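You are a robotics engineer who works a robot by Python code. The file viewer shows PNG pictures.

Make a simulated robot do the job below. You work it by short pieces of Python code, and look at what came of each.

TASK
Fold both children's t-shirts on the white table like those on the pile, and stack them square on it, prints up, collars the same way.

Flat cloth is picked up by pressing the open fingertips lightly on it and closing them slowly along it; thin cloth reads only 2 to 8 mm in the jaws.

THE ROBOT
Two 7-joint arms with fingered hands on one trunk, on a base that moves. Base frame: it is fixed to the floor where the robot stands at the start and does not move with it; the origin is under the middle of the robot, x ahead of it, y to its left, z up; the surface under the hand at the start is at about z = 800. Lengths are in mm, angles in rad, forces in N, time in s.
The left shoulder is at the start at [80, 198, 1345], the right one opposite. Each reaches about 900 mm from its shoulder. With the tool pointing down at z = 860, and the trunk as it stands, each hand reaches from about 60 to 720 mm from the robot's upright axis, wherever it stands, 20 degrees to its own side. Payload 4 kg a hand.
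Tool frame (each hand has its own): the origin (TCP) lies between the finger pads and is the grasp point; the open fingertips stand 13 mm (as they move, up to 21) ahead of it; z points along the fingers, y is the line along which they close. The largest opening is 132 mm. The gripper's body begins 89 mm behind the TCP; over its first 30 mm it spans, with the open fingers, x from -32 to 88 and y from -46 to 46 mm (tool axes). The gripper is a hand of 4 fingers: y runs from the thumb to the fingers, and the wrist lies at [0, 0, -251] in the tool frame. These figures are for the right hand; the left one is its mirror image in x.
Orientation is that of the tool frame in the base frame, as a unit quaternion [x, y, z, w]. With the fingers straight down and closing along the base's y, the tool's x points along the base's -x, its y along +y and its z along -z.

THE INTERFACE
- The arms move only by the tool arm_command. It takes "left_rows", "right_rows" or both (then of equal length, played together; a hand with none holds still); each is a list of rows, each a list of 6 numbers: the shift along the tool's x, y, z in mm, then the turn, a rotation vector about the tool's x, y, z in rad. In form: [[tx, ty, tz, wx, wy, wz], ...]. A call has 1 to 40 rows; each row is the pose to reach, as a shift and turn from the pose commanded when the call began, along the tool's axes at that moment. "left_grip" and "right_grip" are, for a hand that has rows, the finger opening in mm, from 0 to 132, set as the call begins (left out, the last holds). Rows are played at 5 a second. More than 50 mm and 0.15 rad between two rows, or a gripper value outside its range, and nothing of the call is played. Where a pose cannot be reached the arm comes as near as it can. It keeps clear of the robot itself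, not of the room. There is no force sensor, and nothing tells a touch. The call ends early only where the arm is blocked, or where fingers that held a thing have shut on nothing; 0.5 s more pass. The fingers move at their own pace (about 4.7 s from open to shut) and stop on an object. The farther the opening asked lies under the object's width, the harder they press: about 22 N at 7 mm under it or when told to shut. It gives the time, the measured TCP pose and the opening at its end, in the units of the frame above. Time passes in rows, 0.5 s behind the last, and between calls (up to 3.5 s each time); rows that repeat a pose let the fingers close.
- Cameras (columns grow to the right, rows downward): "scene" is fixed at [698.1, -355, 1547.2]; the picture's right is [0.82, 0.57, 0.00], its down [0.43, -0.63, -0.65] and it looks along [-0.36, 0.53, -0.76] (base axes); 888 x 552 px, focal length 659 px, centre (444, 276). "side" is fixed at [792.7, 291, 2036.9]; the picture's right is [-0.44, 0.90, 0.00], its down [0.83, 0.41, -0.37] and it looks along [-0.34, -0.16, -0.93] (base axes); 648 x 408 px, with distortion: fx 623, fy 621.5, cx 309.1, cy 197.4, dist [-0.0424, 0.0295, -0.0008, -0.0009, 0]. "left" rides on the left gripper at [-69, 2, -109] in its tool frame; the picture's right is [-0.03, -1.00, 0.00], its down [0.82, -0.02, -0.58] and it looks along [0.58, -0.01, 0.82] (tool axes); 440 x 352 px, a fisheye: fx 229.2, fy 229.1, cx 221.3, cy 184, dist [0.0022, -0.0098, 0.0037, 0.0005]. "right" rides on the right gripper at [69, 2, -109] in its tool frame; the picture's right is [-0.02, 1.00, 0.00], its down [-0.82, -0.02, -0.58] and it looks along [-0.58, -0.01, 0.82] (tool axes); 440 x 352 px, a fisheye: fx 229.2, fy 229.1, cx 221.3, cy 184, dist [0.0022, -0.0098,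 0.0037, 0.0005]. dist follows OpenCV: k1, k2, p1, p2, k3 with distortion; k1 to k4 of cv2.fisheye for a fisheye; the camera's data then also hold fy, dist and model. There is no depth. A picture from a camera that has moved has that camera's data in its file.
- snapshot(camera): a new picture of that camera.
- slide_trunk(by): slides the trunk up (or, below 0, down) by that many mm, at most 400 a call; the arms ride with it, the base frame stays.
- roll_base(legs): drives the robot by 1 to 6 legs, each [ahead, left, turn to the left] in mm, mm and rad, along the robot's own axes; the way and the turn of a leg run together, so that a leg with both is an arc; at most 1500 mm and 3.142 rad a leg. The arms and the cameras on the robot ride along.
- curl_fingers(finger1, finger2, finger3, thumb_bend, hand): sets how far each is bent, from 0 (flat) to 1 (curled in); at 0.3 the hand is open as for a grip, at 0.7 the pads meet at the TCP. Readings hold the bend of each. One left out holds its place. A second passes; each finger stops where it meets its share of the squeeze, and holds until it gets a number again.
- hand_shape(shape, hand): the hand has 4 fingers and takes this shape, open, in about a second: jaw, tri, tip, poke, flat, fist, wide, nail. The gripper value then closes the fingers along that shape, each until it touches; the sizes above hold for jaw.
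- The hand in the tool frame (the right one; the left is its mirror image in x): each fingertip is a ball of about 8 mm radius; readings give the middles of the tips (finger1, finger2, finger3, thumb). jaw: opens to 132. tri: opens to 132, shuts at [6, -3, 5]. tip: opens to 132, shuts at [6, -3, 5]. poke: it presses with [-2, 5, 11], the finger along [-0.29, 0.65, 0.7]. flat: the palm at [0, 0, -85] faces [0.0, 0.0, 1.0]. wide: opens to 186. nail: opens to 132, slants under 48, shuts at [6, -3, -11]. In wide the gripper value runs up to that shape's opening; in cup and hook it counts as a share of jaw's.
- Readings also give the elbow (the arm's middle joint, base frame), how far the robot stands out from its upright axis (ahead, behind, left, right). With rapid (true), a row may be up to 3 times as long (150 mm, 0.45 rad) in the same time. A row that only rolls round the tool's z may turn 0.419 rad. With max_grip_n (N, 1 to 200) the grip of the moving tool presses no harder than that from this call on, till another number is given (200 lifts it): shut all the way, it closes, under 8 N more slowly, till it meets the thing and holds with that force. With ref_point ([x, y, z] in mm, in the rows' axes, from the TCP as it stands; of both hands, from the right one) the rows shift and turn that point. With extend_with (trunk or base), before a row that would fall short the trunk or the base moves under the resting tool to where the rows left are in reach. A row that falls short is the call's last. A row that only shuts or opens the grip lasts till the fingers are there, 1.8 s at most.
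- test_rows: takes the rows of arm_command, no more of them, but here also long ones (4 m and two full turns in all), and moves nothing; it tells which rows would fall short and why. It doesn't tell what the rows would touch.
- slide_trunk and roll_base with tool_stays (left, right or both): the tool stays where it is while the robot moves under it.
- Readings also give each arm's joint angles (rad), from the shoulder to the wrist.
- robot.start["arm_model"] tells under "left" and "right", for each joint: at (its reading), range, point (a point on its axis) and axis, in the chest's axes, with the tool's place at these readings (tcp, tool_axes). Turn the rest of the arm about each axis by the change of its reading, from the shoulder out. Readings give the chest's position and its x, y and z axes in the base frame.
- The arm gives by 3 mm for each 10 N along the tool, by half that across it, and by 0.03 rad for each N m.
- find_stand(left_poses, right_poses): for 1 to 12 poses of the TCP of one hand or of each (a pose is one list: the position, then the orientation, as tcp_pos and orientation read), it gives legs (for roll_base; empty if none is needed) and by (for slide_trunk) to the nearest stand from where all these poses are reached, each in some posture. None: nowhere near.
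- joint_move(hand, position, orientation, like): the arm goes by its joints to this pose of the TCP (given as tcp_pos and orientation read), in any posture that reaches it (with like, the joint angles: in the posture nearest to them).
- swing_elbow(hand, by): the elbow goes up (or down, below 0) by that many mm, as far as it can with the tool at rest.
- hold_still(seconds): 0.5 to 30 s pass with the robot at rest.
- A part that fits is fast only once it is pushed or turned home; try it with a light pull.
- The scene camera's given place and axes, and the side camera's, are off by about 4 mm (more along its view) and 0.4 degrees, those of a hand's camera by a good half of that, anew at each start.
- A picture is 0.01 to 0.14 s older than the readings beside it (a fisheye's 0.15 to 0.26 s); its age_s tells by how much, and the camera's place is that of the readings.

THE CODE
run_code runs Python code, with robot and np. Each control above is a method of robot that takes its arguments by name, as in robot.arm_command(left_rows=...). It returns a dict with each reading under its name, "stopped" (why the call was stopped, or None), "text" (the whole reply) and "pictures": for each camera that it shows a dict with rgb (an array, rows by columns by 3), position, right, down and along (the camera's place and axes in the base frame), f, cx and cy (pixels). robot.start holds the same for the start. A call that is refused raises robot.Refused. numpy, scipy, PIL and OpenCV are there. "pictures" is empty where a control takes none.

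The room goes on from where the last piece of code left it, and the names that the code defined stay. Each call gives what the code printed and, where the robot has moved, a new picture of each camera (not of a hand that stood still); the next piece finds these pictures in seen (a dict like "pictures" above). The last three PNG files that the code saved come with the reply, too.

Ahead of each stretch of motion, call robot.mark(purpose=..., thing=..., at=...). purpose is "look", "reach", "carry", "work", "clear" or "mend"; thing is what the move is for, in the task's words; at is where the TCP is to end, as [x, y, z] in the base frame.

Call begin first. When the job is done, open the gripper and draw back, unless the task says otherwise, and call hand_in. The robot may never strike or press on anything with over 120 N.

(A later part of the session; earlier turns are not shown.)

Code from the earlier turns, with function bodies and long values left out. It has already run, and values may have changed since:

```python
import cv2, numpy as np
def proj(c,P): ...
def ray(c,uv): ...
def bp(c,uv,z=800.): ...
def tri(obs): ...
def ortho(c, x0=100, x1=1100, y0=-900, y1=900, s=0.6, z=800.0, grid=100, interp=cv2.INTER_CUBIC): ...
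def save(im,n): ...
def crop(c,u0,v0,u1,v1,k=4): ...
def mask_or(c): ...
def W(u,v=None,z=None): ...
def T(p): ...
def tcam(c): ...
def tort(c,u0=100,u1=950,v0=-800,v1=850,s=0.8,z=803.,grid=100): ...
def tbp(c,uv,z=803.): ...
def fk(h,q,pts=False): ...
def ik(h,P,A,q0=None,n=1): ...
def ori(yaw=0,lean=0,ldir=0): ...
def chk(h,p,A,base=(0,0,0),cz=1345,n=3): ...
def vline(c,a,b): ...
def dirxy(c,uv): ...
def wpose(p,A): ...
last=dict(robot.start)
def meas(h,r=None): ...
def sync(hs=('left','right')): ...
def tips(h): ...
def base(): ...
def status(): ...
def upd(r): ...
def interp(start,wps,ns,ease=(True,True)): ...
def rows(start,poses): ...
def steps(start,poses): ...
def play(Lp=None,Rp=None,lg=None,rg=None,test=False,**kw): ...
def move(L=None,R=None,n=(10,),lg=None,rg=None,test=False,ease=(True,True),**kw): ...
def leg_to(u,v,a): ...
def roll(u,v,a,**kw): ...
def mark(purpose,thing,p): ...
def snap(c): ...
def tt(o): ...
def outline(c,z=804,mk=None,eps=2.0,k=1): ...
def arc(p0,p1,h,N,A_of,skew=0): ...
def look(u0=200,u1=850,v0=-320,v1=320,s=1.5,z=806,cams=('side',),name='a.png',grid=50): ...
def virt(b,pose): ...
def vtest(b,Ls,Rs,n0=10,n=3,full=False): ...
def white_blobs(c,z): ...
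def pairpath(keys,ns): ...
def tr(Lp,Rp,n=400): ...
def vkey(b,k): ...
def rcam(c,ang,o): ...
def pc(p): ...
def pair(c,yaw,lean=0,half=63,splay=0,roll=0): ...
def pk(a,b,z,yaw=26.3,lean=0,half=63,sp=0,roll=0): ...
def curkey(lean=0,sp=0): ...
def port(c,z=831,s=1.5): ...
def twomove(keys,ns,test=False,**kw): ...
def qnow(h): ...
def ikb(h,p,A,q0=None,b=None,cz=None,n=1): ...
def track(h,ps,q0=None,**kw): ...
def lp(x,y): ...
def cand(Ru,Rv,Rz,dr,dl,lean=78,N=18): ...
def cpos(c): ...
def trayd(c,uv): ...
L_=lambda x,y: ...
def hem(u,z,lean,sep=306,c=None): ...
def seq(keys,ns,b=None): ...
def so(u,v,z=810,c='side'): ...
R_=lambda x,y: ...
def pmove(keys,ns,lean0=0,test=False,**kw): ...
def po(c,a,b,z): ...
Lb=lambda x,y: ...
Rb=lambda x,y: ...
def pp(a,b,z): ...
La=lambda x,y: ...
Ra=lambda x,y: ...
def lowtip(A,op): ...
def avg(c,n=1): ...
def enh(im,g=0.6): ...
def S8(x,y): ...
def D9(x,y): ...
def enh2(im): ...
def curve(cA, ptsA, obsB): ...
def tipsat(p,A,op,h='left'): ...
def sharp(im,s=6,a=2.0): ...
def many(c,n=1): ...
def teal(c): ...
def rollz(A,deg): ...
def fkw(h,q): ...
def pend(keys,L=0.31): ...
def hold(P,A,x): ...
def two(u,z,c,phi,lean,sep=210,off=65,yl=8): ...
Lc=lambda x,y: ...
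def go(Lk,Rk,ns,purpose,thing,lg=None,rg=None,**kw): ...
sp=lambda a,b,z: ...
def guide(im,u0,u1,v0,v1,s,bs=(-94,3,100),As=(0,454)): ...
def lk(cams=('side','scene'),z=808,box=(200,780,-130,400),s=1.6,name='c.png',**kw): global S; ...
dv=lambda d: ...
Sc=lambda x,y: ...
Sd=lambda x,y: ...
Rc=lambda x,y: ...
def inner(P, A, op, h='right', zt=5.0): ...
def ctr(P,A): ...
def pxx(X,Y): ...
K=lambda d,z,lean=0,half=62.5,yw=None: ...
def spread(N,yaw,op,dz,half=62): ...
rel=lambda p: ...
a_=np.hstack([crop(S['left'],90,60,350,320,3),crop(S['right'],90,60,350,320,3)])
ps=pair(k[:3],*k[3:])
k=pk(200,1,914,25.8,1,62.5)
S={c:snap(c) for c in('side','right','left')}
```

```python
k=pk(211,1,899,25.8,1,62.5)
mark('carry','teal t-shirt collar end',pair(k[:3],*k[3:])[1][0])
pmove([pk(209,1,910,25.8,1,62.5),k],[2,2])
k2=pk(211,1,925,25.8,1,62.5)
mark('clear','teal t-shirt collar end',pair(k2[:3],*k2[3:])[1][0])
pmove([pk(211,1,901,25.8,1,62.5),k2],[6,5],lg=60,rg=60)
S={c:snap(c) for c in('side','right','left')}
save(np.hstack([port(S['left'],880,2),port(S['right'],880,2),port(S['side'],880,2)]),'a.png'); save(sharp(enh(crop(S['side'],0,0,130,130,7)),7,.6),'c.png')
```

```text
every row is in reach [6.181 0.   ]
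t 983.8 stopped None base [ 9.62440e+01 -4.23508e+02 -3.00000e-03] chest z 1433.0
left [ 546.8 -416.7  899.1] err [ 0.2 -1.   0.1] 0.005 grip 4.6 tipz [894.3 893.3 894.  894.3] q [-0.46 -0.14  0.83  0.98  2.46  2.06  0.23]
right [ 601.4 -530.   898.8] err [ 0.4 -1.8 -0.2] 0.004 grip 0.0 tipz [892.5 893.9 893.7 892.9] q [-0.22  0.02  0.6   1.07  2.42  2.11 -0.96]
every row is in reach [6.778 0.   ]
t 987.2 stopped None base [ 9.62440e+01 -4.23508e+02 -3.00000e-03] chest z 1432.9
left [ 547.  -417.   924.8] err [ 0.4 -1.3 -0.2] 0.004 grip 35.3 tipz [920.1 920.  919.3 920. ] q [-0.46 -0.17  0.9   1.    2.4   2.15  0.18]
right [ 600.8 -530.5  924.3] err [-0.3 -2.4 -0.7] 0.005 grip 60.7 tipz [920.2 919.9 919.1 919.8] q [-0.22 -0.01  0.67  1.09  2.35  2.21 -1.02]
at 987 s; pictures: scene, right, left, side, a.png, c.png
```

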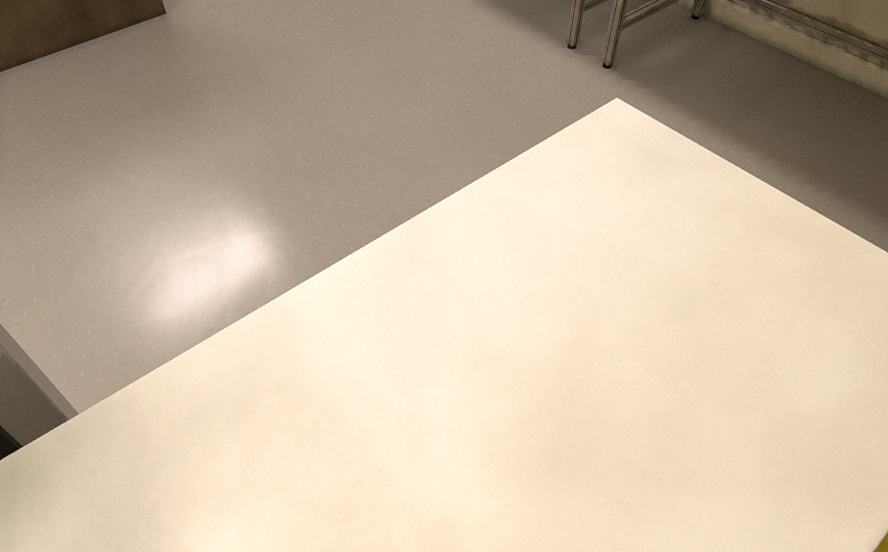

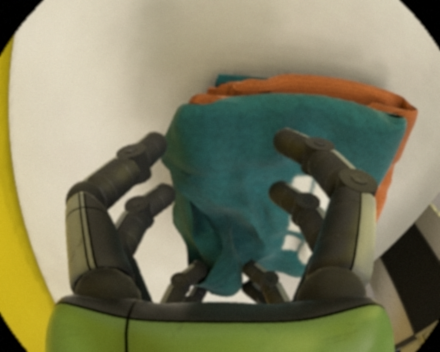

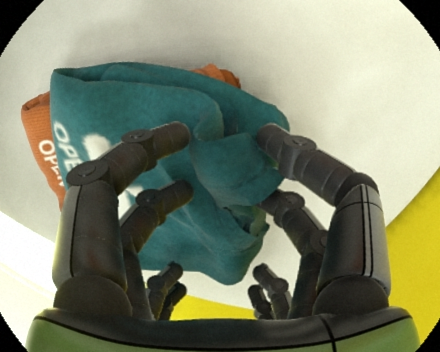

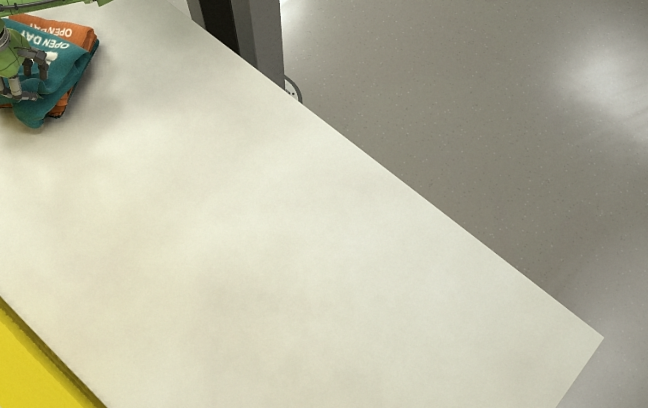

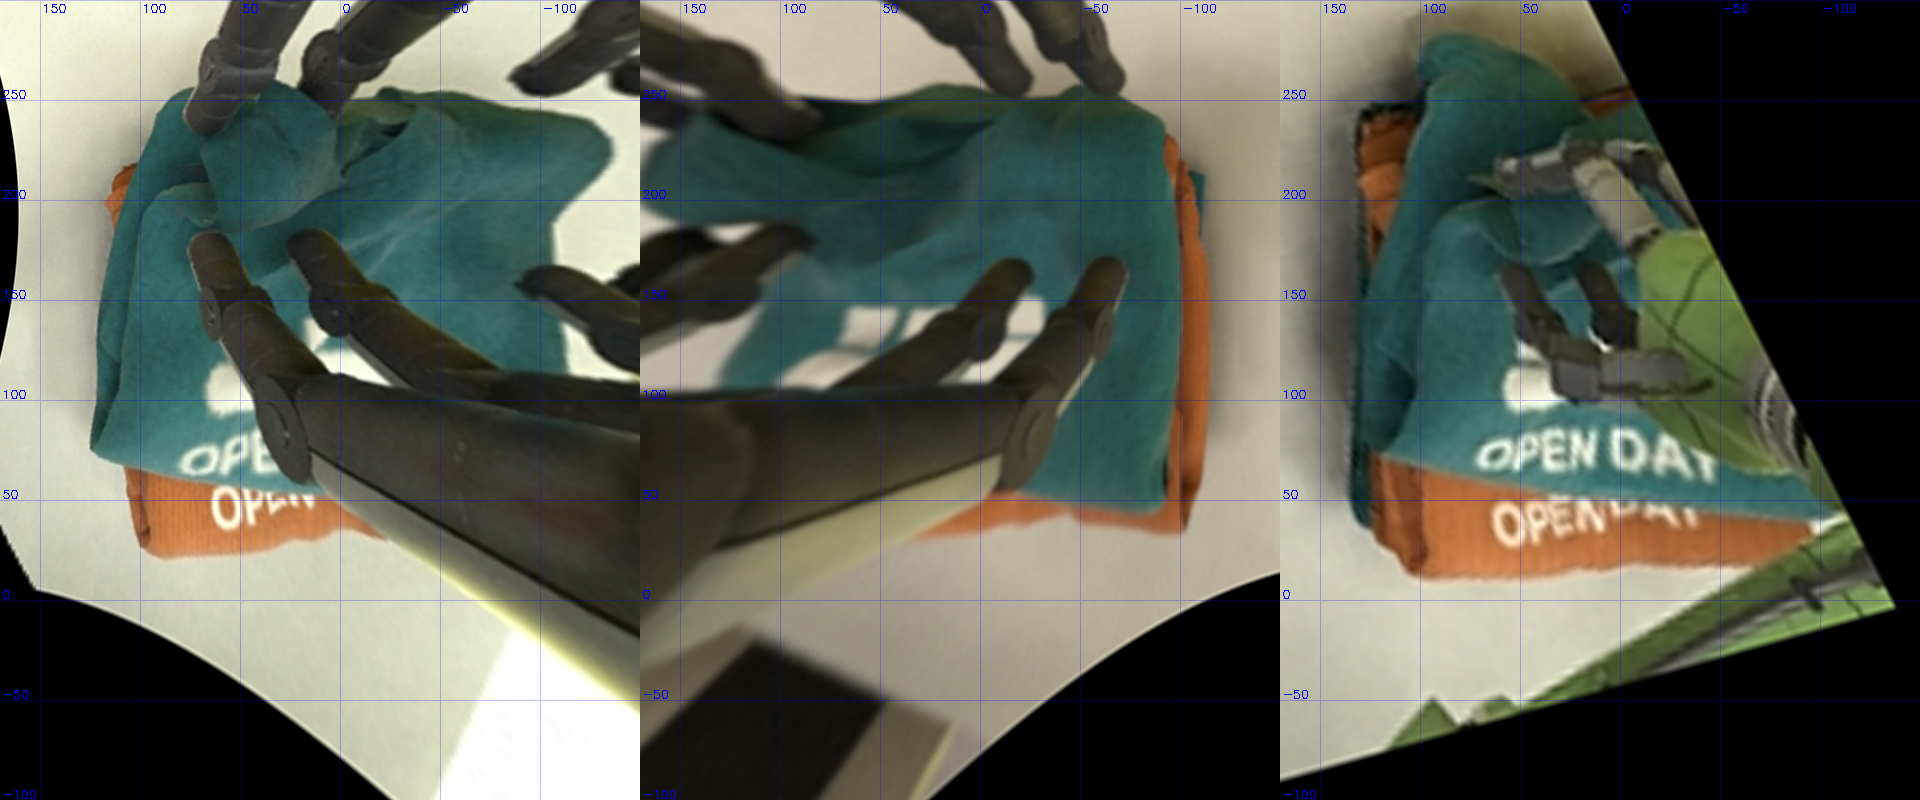

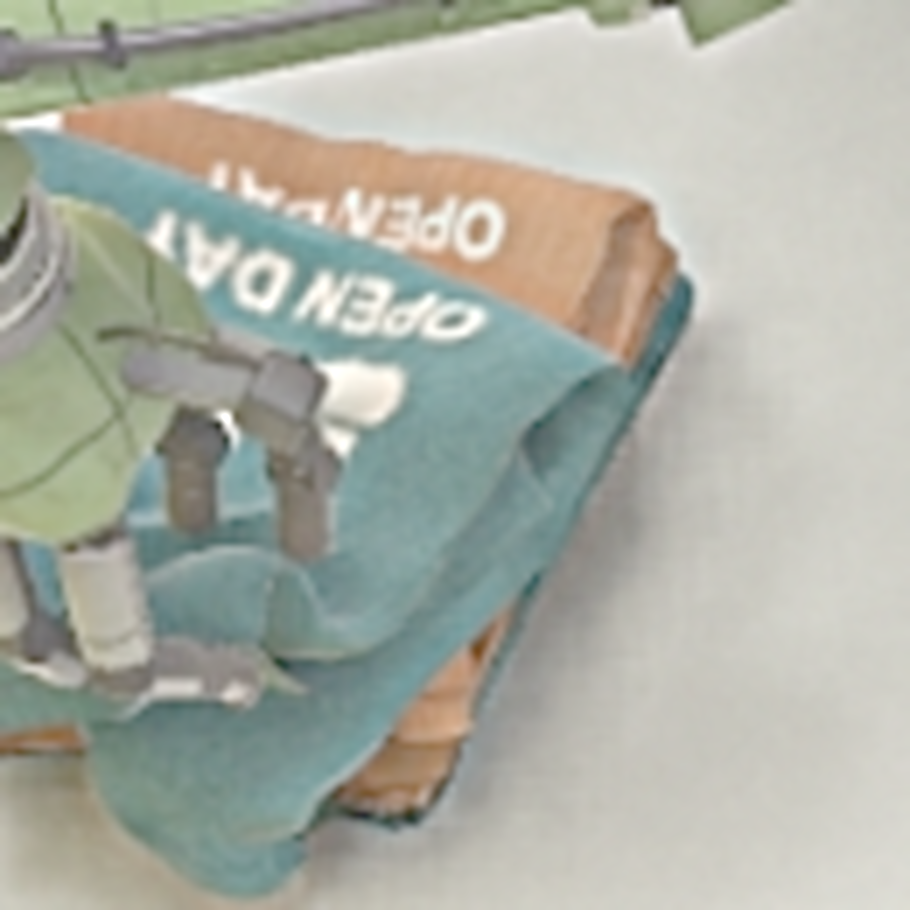

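```python
S={c:snap(c) for c in('side','right','left')}
save(sharp(enh(crop(S['left'],120,60,340,280,4)),4,.6),'a.png'); save(sharp(enh(crop(S['right'],130,150,330,350,4)),4,.6),'b.png')
print({k:v for k,v in last.items() if k not in('pictures','text')})
print(last['text'][:2500])
```

```text
{'stopped': None, 'time_s': 987.2, 'left_tcp_pos': [420.9, -544.0, 924.8], 'left_orientation': [0.772, -0.636, -0.005, 0.006], 'left_gripper_width': 35.3, 'left_shape': 'jaw', 'left_bend': [0.6, 0.6, 0.6, 0.59], 'left_fingertips': [[-17.6, 24.2, 5.1], [17.4, 23.6, 5.2], [17.9, -23.9, 5.1], [-18.7, -26.0, 4.4]], 'left_joint angles': [-0.464, -0.173, 0.899, 0.998, 2.405, 2.152, 0.178], 'left_elbow': [194.0, -338.0, 1166.0], 'right_tcp_pos': [443.5, -667.6, 924.3], 'right_orientation': [0.77, -0.638, -0.004, 0.005], 'right_gripper_width': 60.7, 'right_shape': 'jaw', 'right_bend': [0.52, 0.52, 0.52, 0.52], 'right_fingertips': [[18.0, 37.3, 4.6], [-17.6, 37.7, 4.9], [-18.8, -38.4, 4.7], [18.4, -37.7, 4.0]], 'right_joint angles': [-0.22, -0.007, 0.672, 1.093, 2.354, 2.213, -1.019], 'right_elbow': [139.0, -652.0, 1155.0], 'trunk travel left (down, up)': [-840.0, 0.0], 'robot x, y, heading': [-16.3, -434.0, -0.264], 'stands out': [580.0, 280.0, 290.0, 280.0], 'chest position': [-14.4, -435.1, 1432.9], 'chest axes': [[0.9646, -0.2637, -0.0021], [0.2637, 0.9646, 0.0002], [0.0019, -0.0008, 1.0]], 'arm_model': {'left': {'at': [-0.0761, -1.06151, 1.65771, 1.44705, 1.91096, 2.79096, -2.72446], 'range': [[-1.8675, 1.8675], [-1.15192, 2.16421], [-0.45379, 1.65806], [0.03491, 2.56563], [-2.86234, 2.86234], [-2.86234, 2.86234], [-3.00197, 3.00197]], 'point': [[79.0, 197.5, 100.2], [79.0, 197.5, 0.2], [-67.1, 208.7, -81.8], [56.7, 199.2, -200.4], [159.8, 191.4, -188.0], [343.9, 177.3, -93.5], [344.0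, 177.3, -163.5]], 'axis': [[-0.0007, 0.0, 1.0], [-0.076, -0.9971, -0.0001], [-0.076, -0.9971, -0.0001], [-0.076, -0.9971, -0.0001], [-0.8876, 0.0677, -0.4556], [-0.7928, 0.3502, 0.4988], [-0.0018, -0.0001, 1.0]], 'slides': [False, False, False, False, False, False, False], 'tcp': [344.4, 177.4, -344.8], 'tool_axes': [[-1.0, -0.0007, -0.0018], [-0.0007, 1.0, 0.0001], [0.0018, 0.0001, -1.0]]}, 'right': {'at': [-0.13456, -0.98908, 1.62734, 1.42122, 1.84673, 2.8592, 0.40893], 'range': [[-1.8675, 1.8675], [-1.15192, 2.16421], [-0.45379, 1.65806], [0.03491, 2.56563], [-2.86234, 2.86234], [-2.86234, 2.86234], [-3.00197, 3.00197]], 'point': [[79.0, -197.6, 100.2], [79.0, -197.5, 0.2], [-59.9, -216.4, -92.2], [68.0, -199.1, -205.5], [170.2, -185.2, -191.4], [351.6, -160.6, -93.9], [351.7, -160.7, -163.9]], 'axis': [[0.0007, 0.0, -1.0], [0.1342, -0.9909, 0.0001], [0.1342, -0.9909, 0.0001], [0.1342, -0.9909, 0.0001], [0.8746, 0.1185, 0.4701], [0.794, 0.3455, -0.5002], [0.0003, -0.0009, -1.0]], 'slides': [False, False, False, False, False, False, False], 'tcp': [351.7, -160.9, -345.2], 'tool_axes': [[-1.0, -0.0021, -0.0003], [-0.0021, 1.0, -0.0009], [0.0003, -0.0009, -1.0]]}}, "left joints allow a turn about the tool's z of": [3.316, -2.967], "right joints allow a turn about the tool's z of": [4.014, -2.094], 'right hand out of reach, approached as far as the arm can': 'row 1', 'stopped in row 14 (left hand)': 'the arm was blocked (arm near the other arm); the commanded pose is now the measured one', 'stopped in row 2 (left hand)': "the arm was blocked (arm near the robot's body); the commanded pose is now the measured one"}
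time_s: 987.2
left_tcp_pos: [420.9, -544.0, 924.8]
left_orientation: [0.772, -0.636, -0.005, 0.006]
left_gripper_width: 35.3
left_shape: jaw
left_bend: [0.6, 0.6, 0.6, 0.59]
left_fingertips: [[-17.6, 24.2, 5.1], [17.4, 23.6, 5.2], [17.9, -23.9, 5.1], [-18.7, -26.0, 4.4]]
left_joint angles: [-0.464, -0.173, 0.899, 0.998, 2.405, 2.152, 0.178]
left_elbow: [194.0, -338.0, 1166.0]
right_tcp_pos: [443.5, -667.6, 924.3]
right_orientation: [0.77, -0.638, -0.004, 0.005]
right_gripper_width: 60.7
right_shape: jaw
right_bend: [0.52, 0.52, 0.52, 0.52]
right_fingertips: [[18.0, 37.3, 4.6], [-17.6, 37.7, 4.9], [-18.8, -38.4, 4.7], [18.4, -37.7, 4.0]]
right_joint angles: [-0.22, -0.007, 0.672, 1.093, 2.354, 2.213, -1.019]
right_elbow: [139.0, -652.0, 1155.0]
left joints allow a turn about the tool's z of: [3.316, -2.967]
right joints allow a turn about the tool's z of: [4.014, -2.094]
trunk travel left (down, up): [-840.0, 0.0]
robot x, y, heading: [-16.3, -434.0, -0.264]
stands out: [580.0, 280.0, 290.0, 280.0]
chest position: [-14.4, -435.1, 1432.9]
chest axes: [[0.9646, -0.2637, -0.0021], [0.2637, 0.9646, 0.0002], [0.0019, -0.0008, 1.0]]
at 987 s; pictures: a.png, b.png
```

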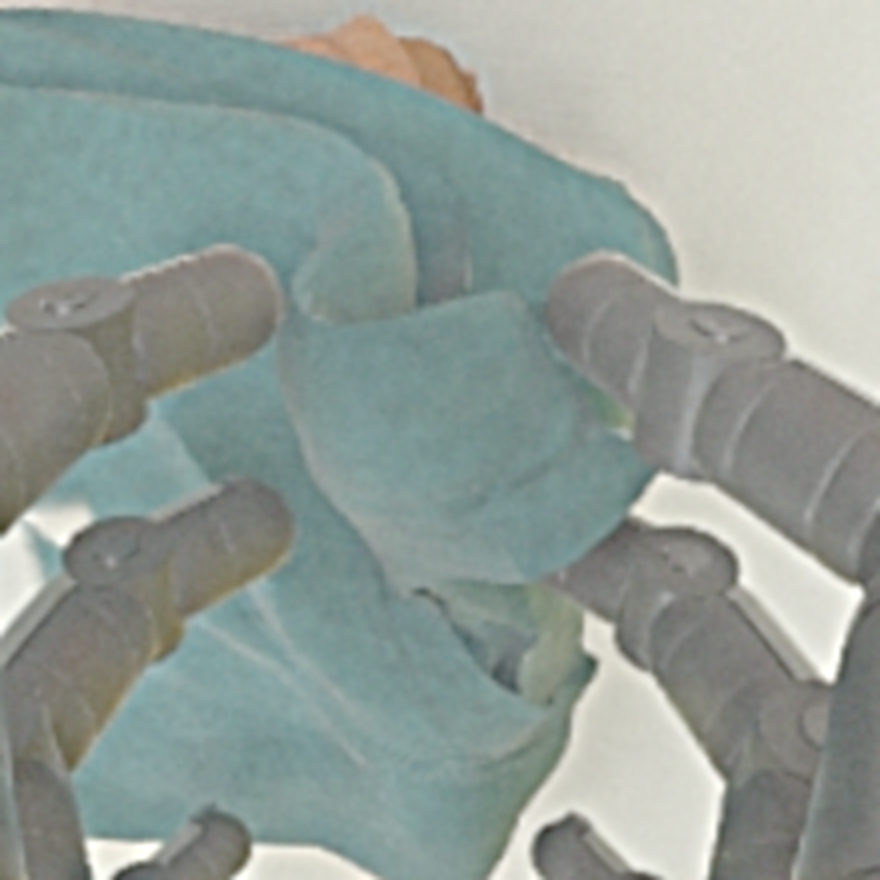

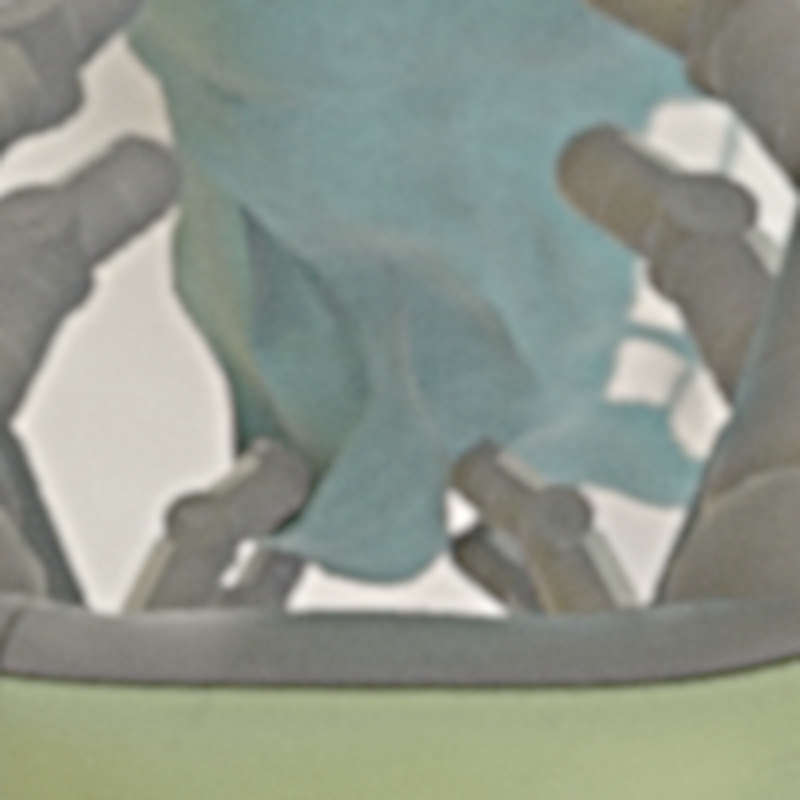

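```python
k=pk(219,1,918,25.8,1,62.5)
Lp_,Rp_=pair(k[:3],*k[3:])
mark('clear','teal t-shirt left shoulder',Lp_[0])
move(L=[Lp_],n=(9,),lg=80); status()
S={c:snap(c) for c in('side','right','left')}
save(np.hstack([port(S['left'],880,2),port(S['right'],880,2),port(S['side'],880,2)]),'a.png'); save(sharp(enh(crop(S['side'],0,0,130,130,7)),7,.6),'c.png')
save(sharp(enh(crop(S['left'],120,60,340,280,4)),4,.6),'b.png')
```

```text
t 990.0 stopped None base [ 9.62440e+01 -4.23508e+02 -3.00000e-03] chest z 1432.9
left [ 554.3 -413.8  917.7] err [ 0.5 -1.5 -0.3] 0.004 grip 78.9 tipz [913.  913.3 912.4 911.4] q [-0.45 -0.14  0.87  0.98  2.42  2.12  0.18]
right [ 600.9 -530.   924.6] err [-0.1 -1.8 -0.4] 0.005 grip 60.7 tipz [920.5 920.2 919.4 920.1] q [-0.22 -0.    0.67  1.09  2.35  2.21 -1.02]
at 990 s; pictures: scene, left, side, a.png, c.png, b.png
```

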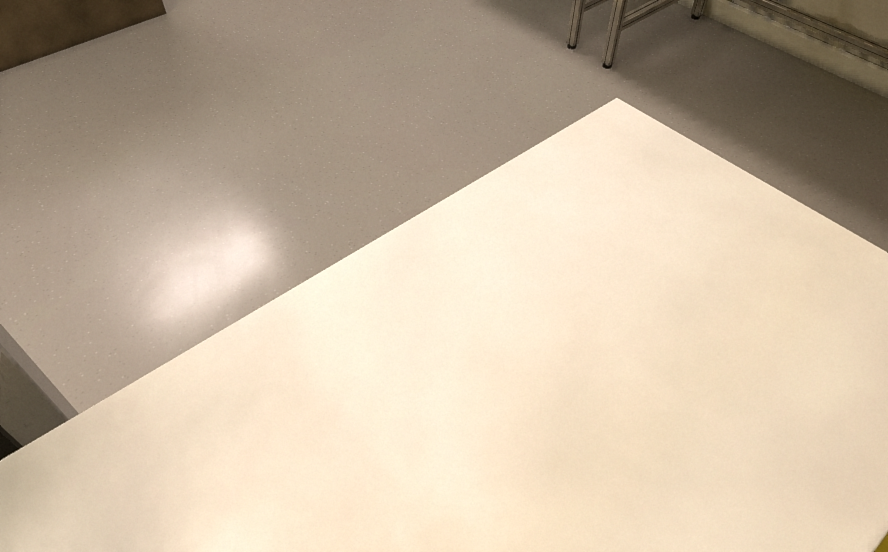

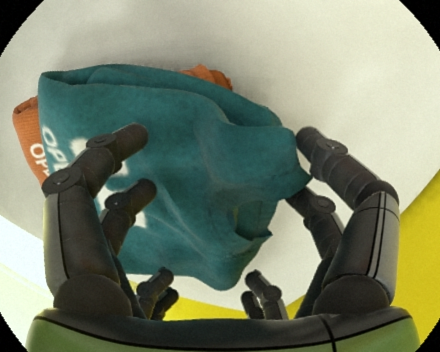

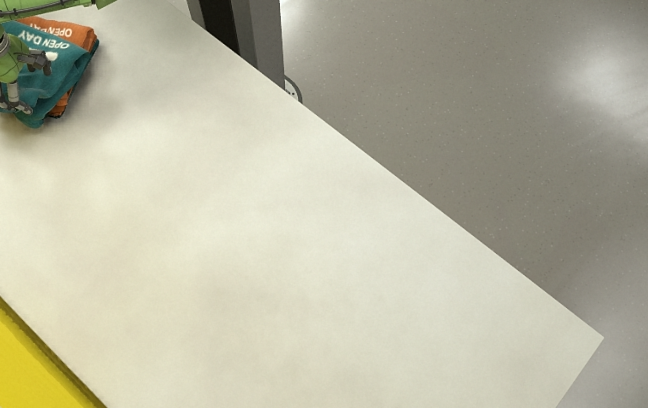

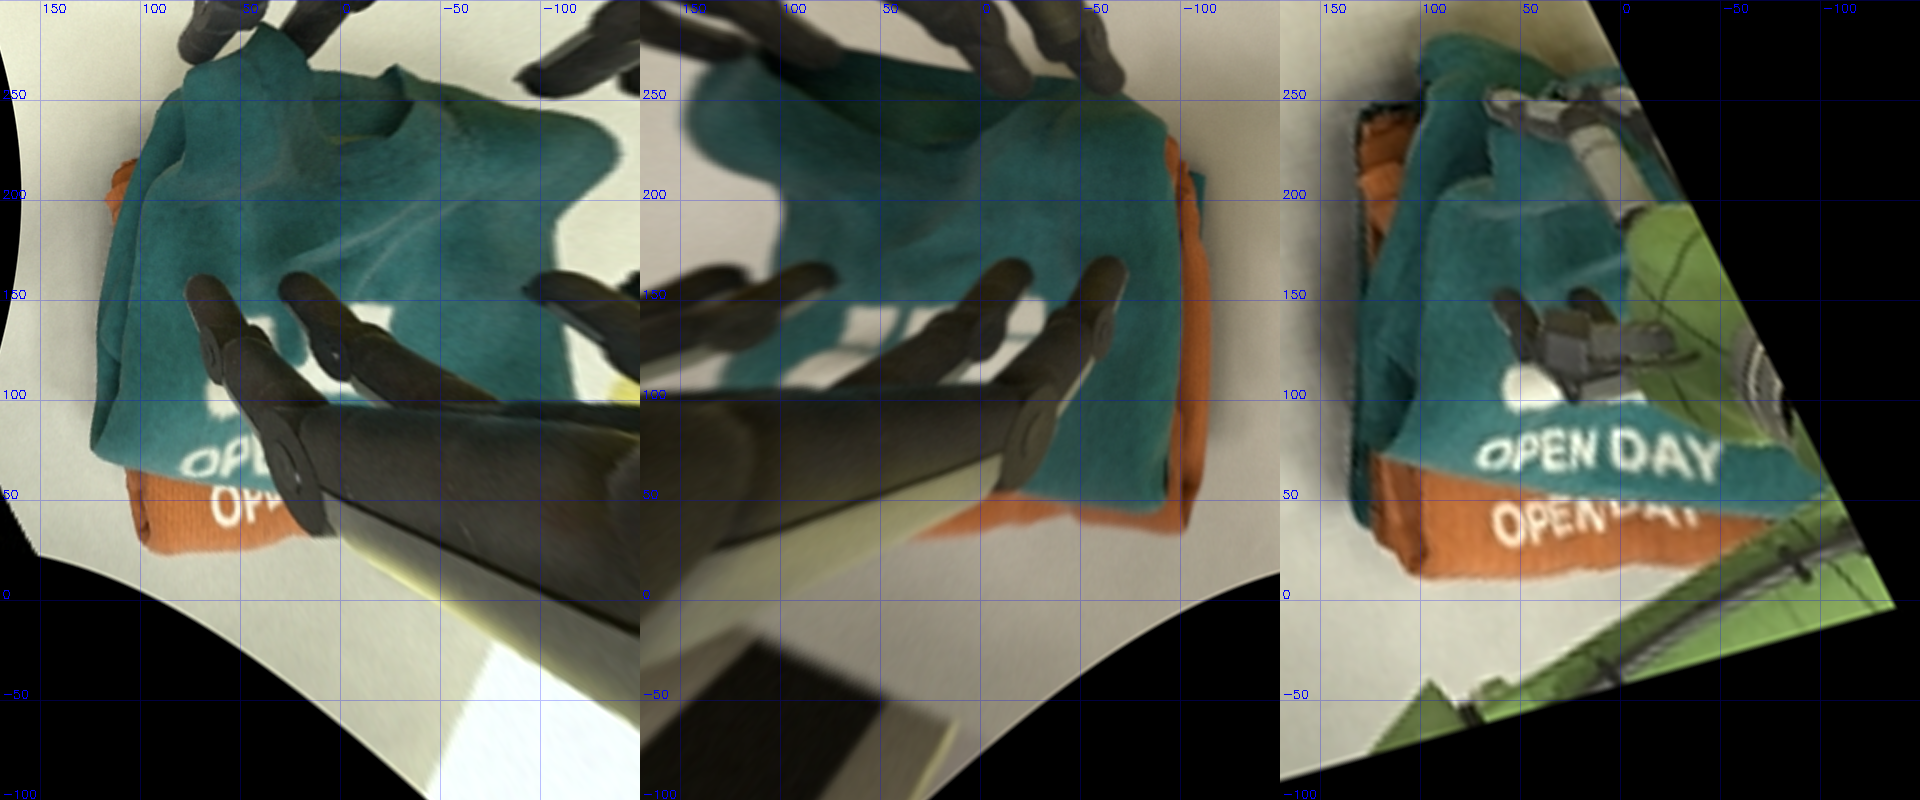

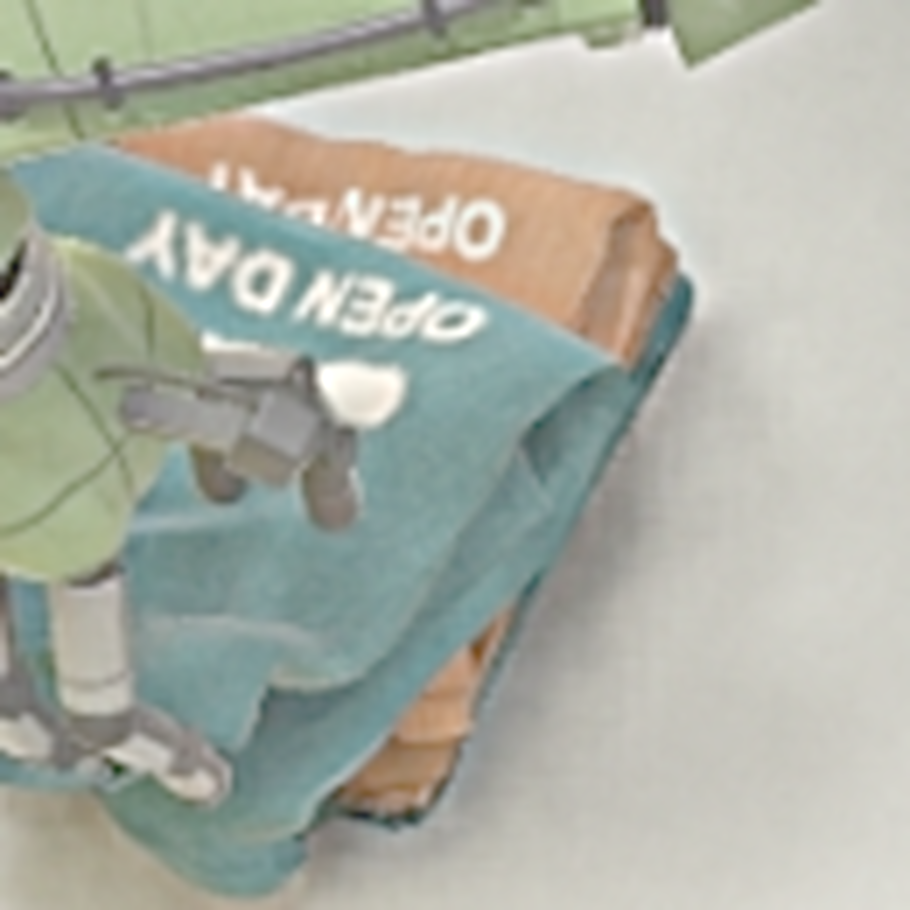

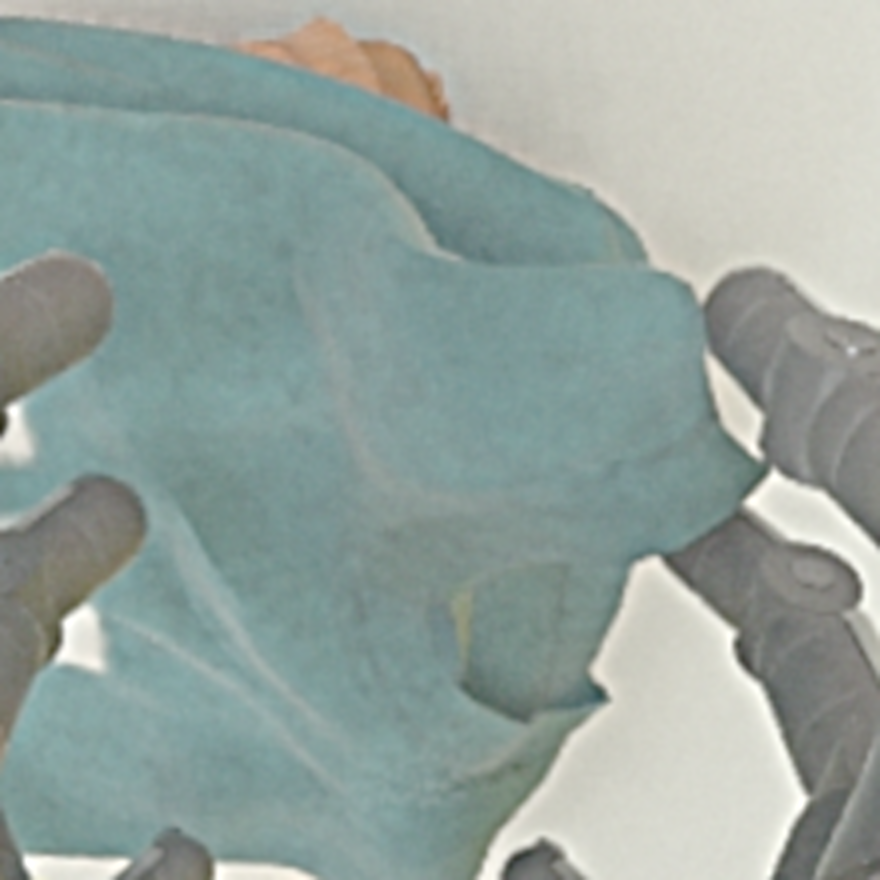

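```python
def lk(*k):
    k=pk(*k); return pair(k[:3],*k[3:])[0]
def rk(*k):
    k=pk(*k); return pair(k[:3],*k[3:])[1]
mark('clear','teal t-shirt left shoulder',lk(244,3,935,25.8,1,62.5)[0])
move(L=[lk(240,1,920,25.8,1,62.5),lk(244,3,935,25.8,1,62.5)],n=(4,2),lg=92); status()
S={c:snap(c) for c in('side','right','left')}
save(np.hstack([port(S['left'],880,2),port(S['right'],880,2),port(S['side'],880,2)]),'a.png'); save(sharp(enh(crop(S['side'],0,0,130,130,7)),7,.6),'c.png')
save(sharp(enh(crop(S['left'],120,60,340,280,4)),4,.6),'b.png')
```

```text
t 991.6 stopped None base [ 9.62440e+01 -4.23508e+02 -3.00000e-03] chest z 1432.9
left [ 576.3 -401.4  934.8] err [ 0.6 -1.5 -0.2] 0.006 grip 91.1 tipz [930.1 930.7 929.  928.9] q [-0.4  -0.09  0.89  0.94  2.4   2.16  0.11]
right [ 600.8 -530.   924.7] err [-0.2 -1.8 -0.3] 0.005 grip 60.7 tipz [920.6 920.3 919.5 920.2] q [-0.22 -0.01  0.67  1.09  2.35  2.21 -1.02]
at 992 s; pictures: scene, left, side, a.png, c.png, b.png
```

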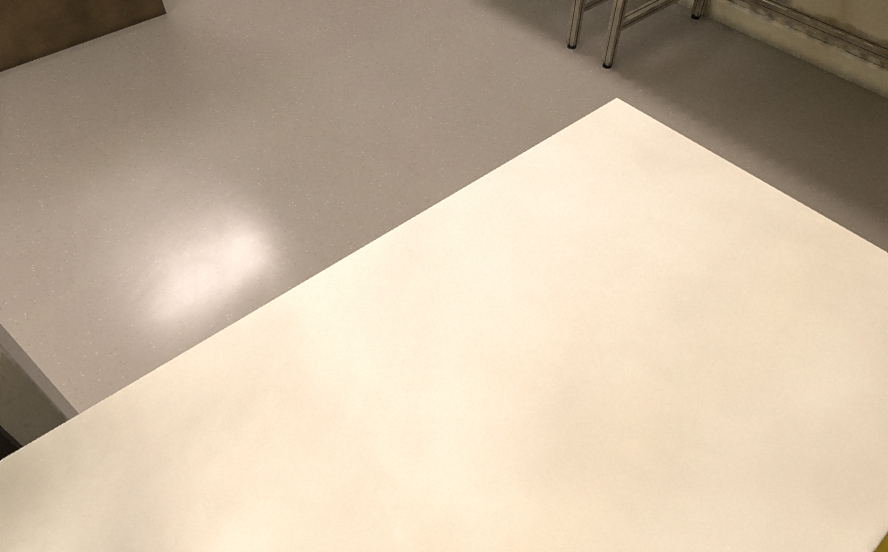

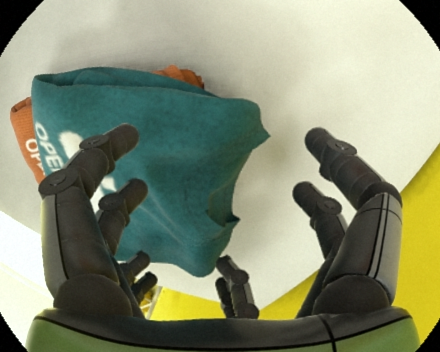

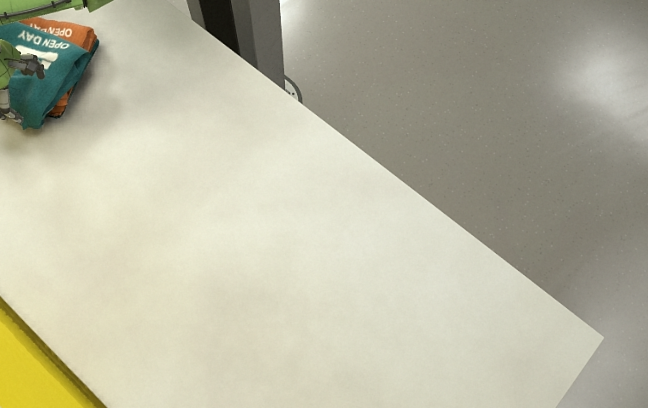

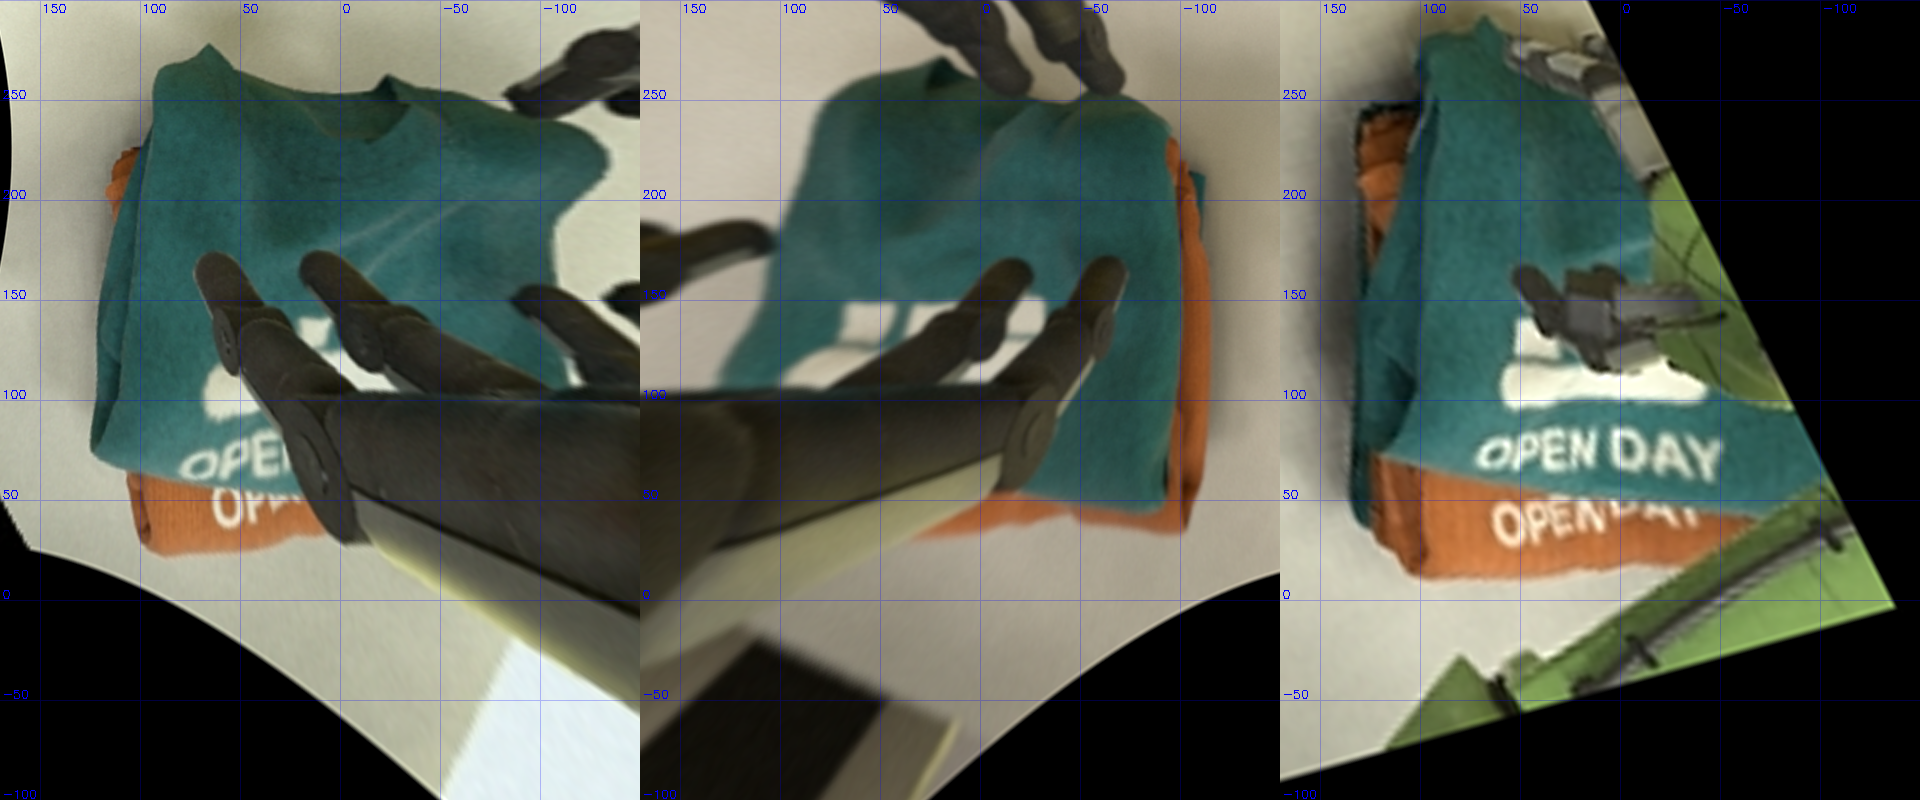

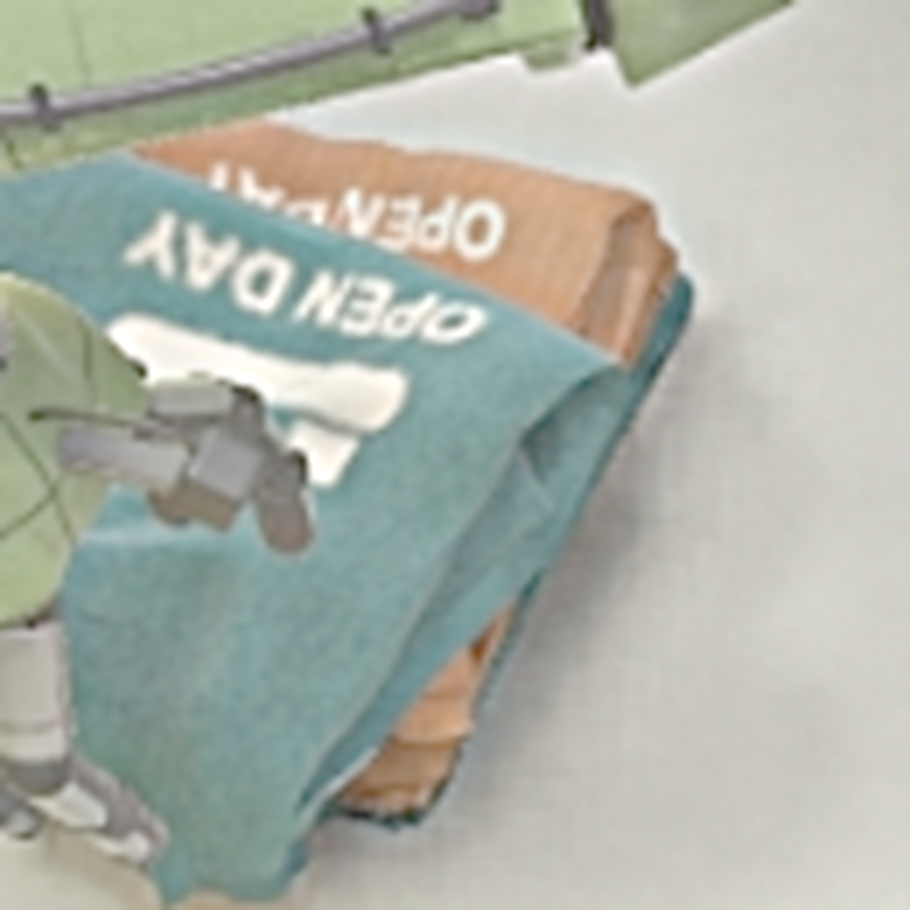

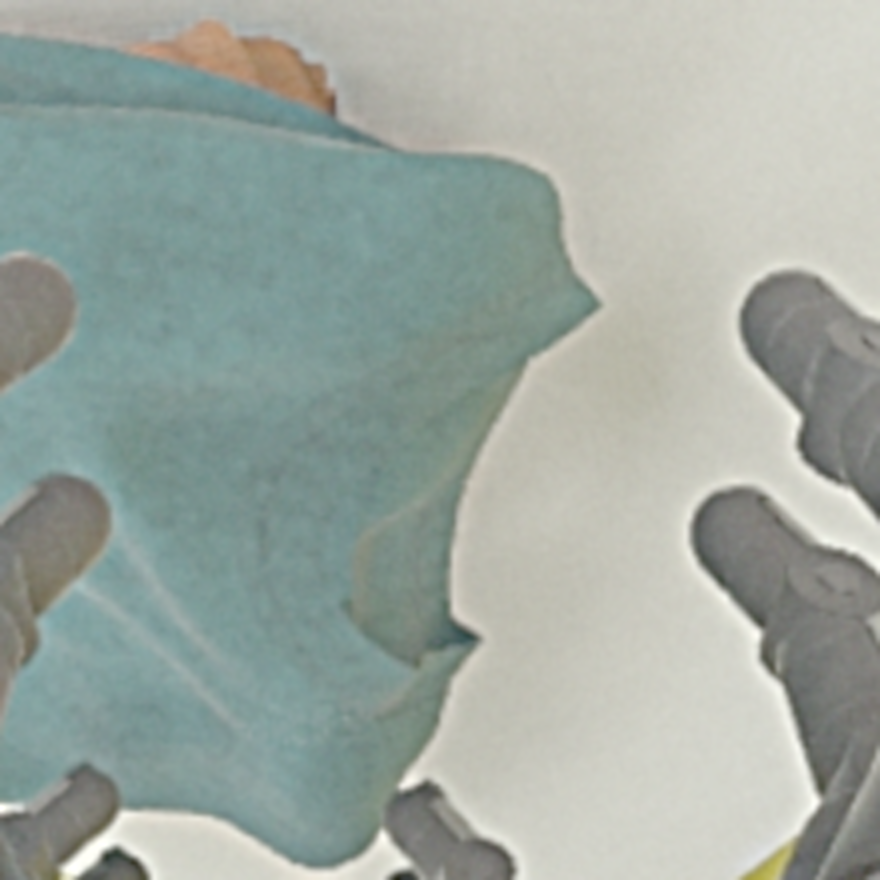

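```python
Lk=[lk(200,8,950,25,0,63),lk(110,13,950,23,-4,63),lk(68,15,928,21,-6,63)]
Rk=[rk(185,5,948,25,0,63),rk(110,13,950,23,-4,63),rk(68,15,928,21,-6,63)]
go(Lk,Rk,[3,4,4],'reach','teal t-shirt fold edge',lg=42,rg=42)
S={c:snap(c) for c in('side','right','left')}
save(np.hstack([port(S['left'],880,2),port(S['right'],880,2),port(S['side'],880,2)]),'a.png'); save(sharp(enh(crop(S['side'],0,0,130,130,7)),7,.6),'c.png')
save(np.hstack([sharp(enh(crop(S['left'],100,40,360,300,3)),3,.6),sharp(enh(crop(S['right'],80,40,340,300,3)),3,.6)]),'b.png')
```

```text
every row is in reach [3, 4, 4]
t 994.9 stopped None base [ 9.62440e+01 -4.23508e+02 -3.00000e-03] chest z 1432.9
left [ 415.7 -462.4  927.5] err [-0.  -1.5 -0.5] 0.005 grip 42.6 tipz [919.4 919.7 926.1 926.2] q [-0.85 -0.54  1.    1.31  2.29  2.15  0.46]
right [ 460.7 -580.7  927.4] err [-0.1 -2.2 -0.6] 0.005 grip 41.6 tipz [918.8 919.4 925.5 925. ] q [-0.13 -0.63  0.76  1.7   2.43  2.14 -0.98]
at 995 s; pictures: scene, right, left, side, a.png, c.png, b.png
```

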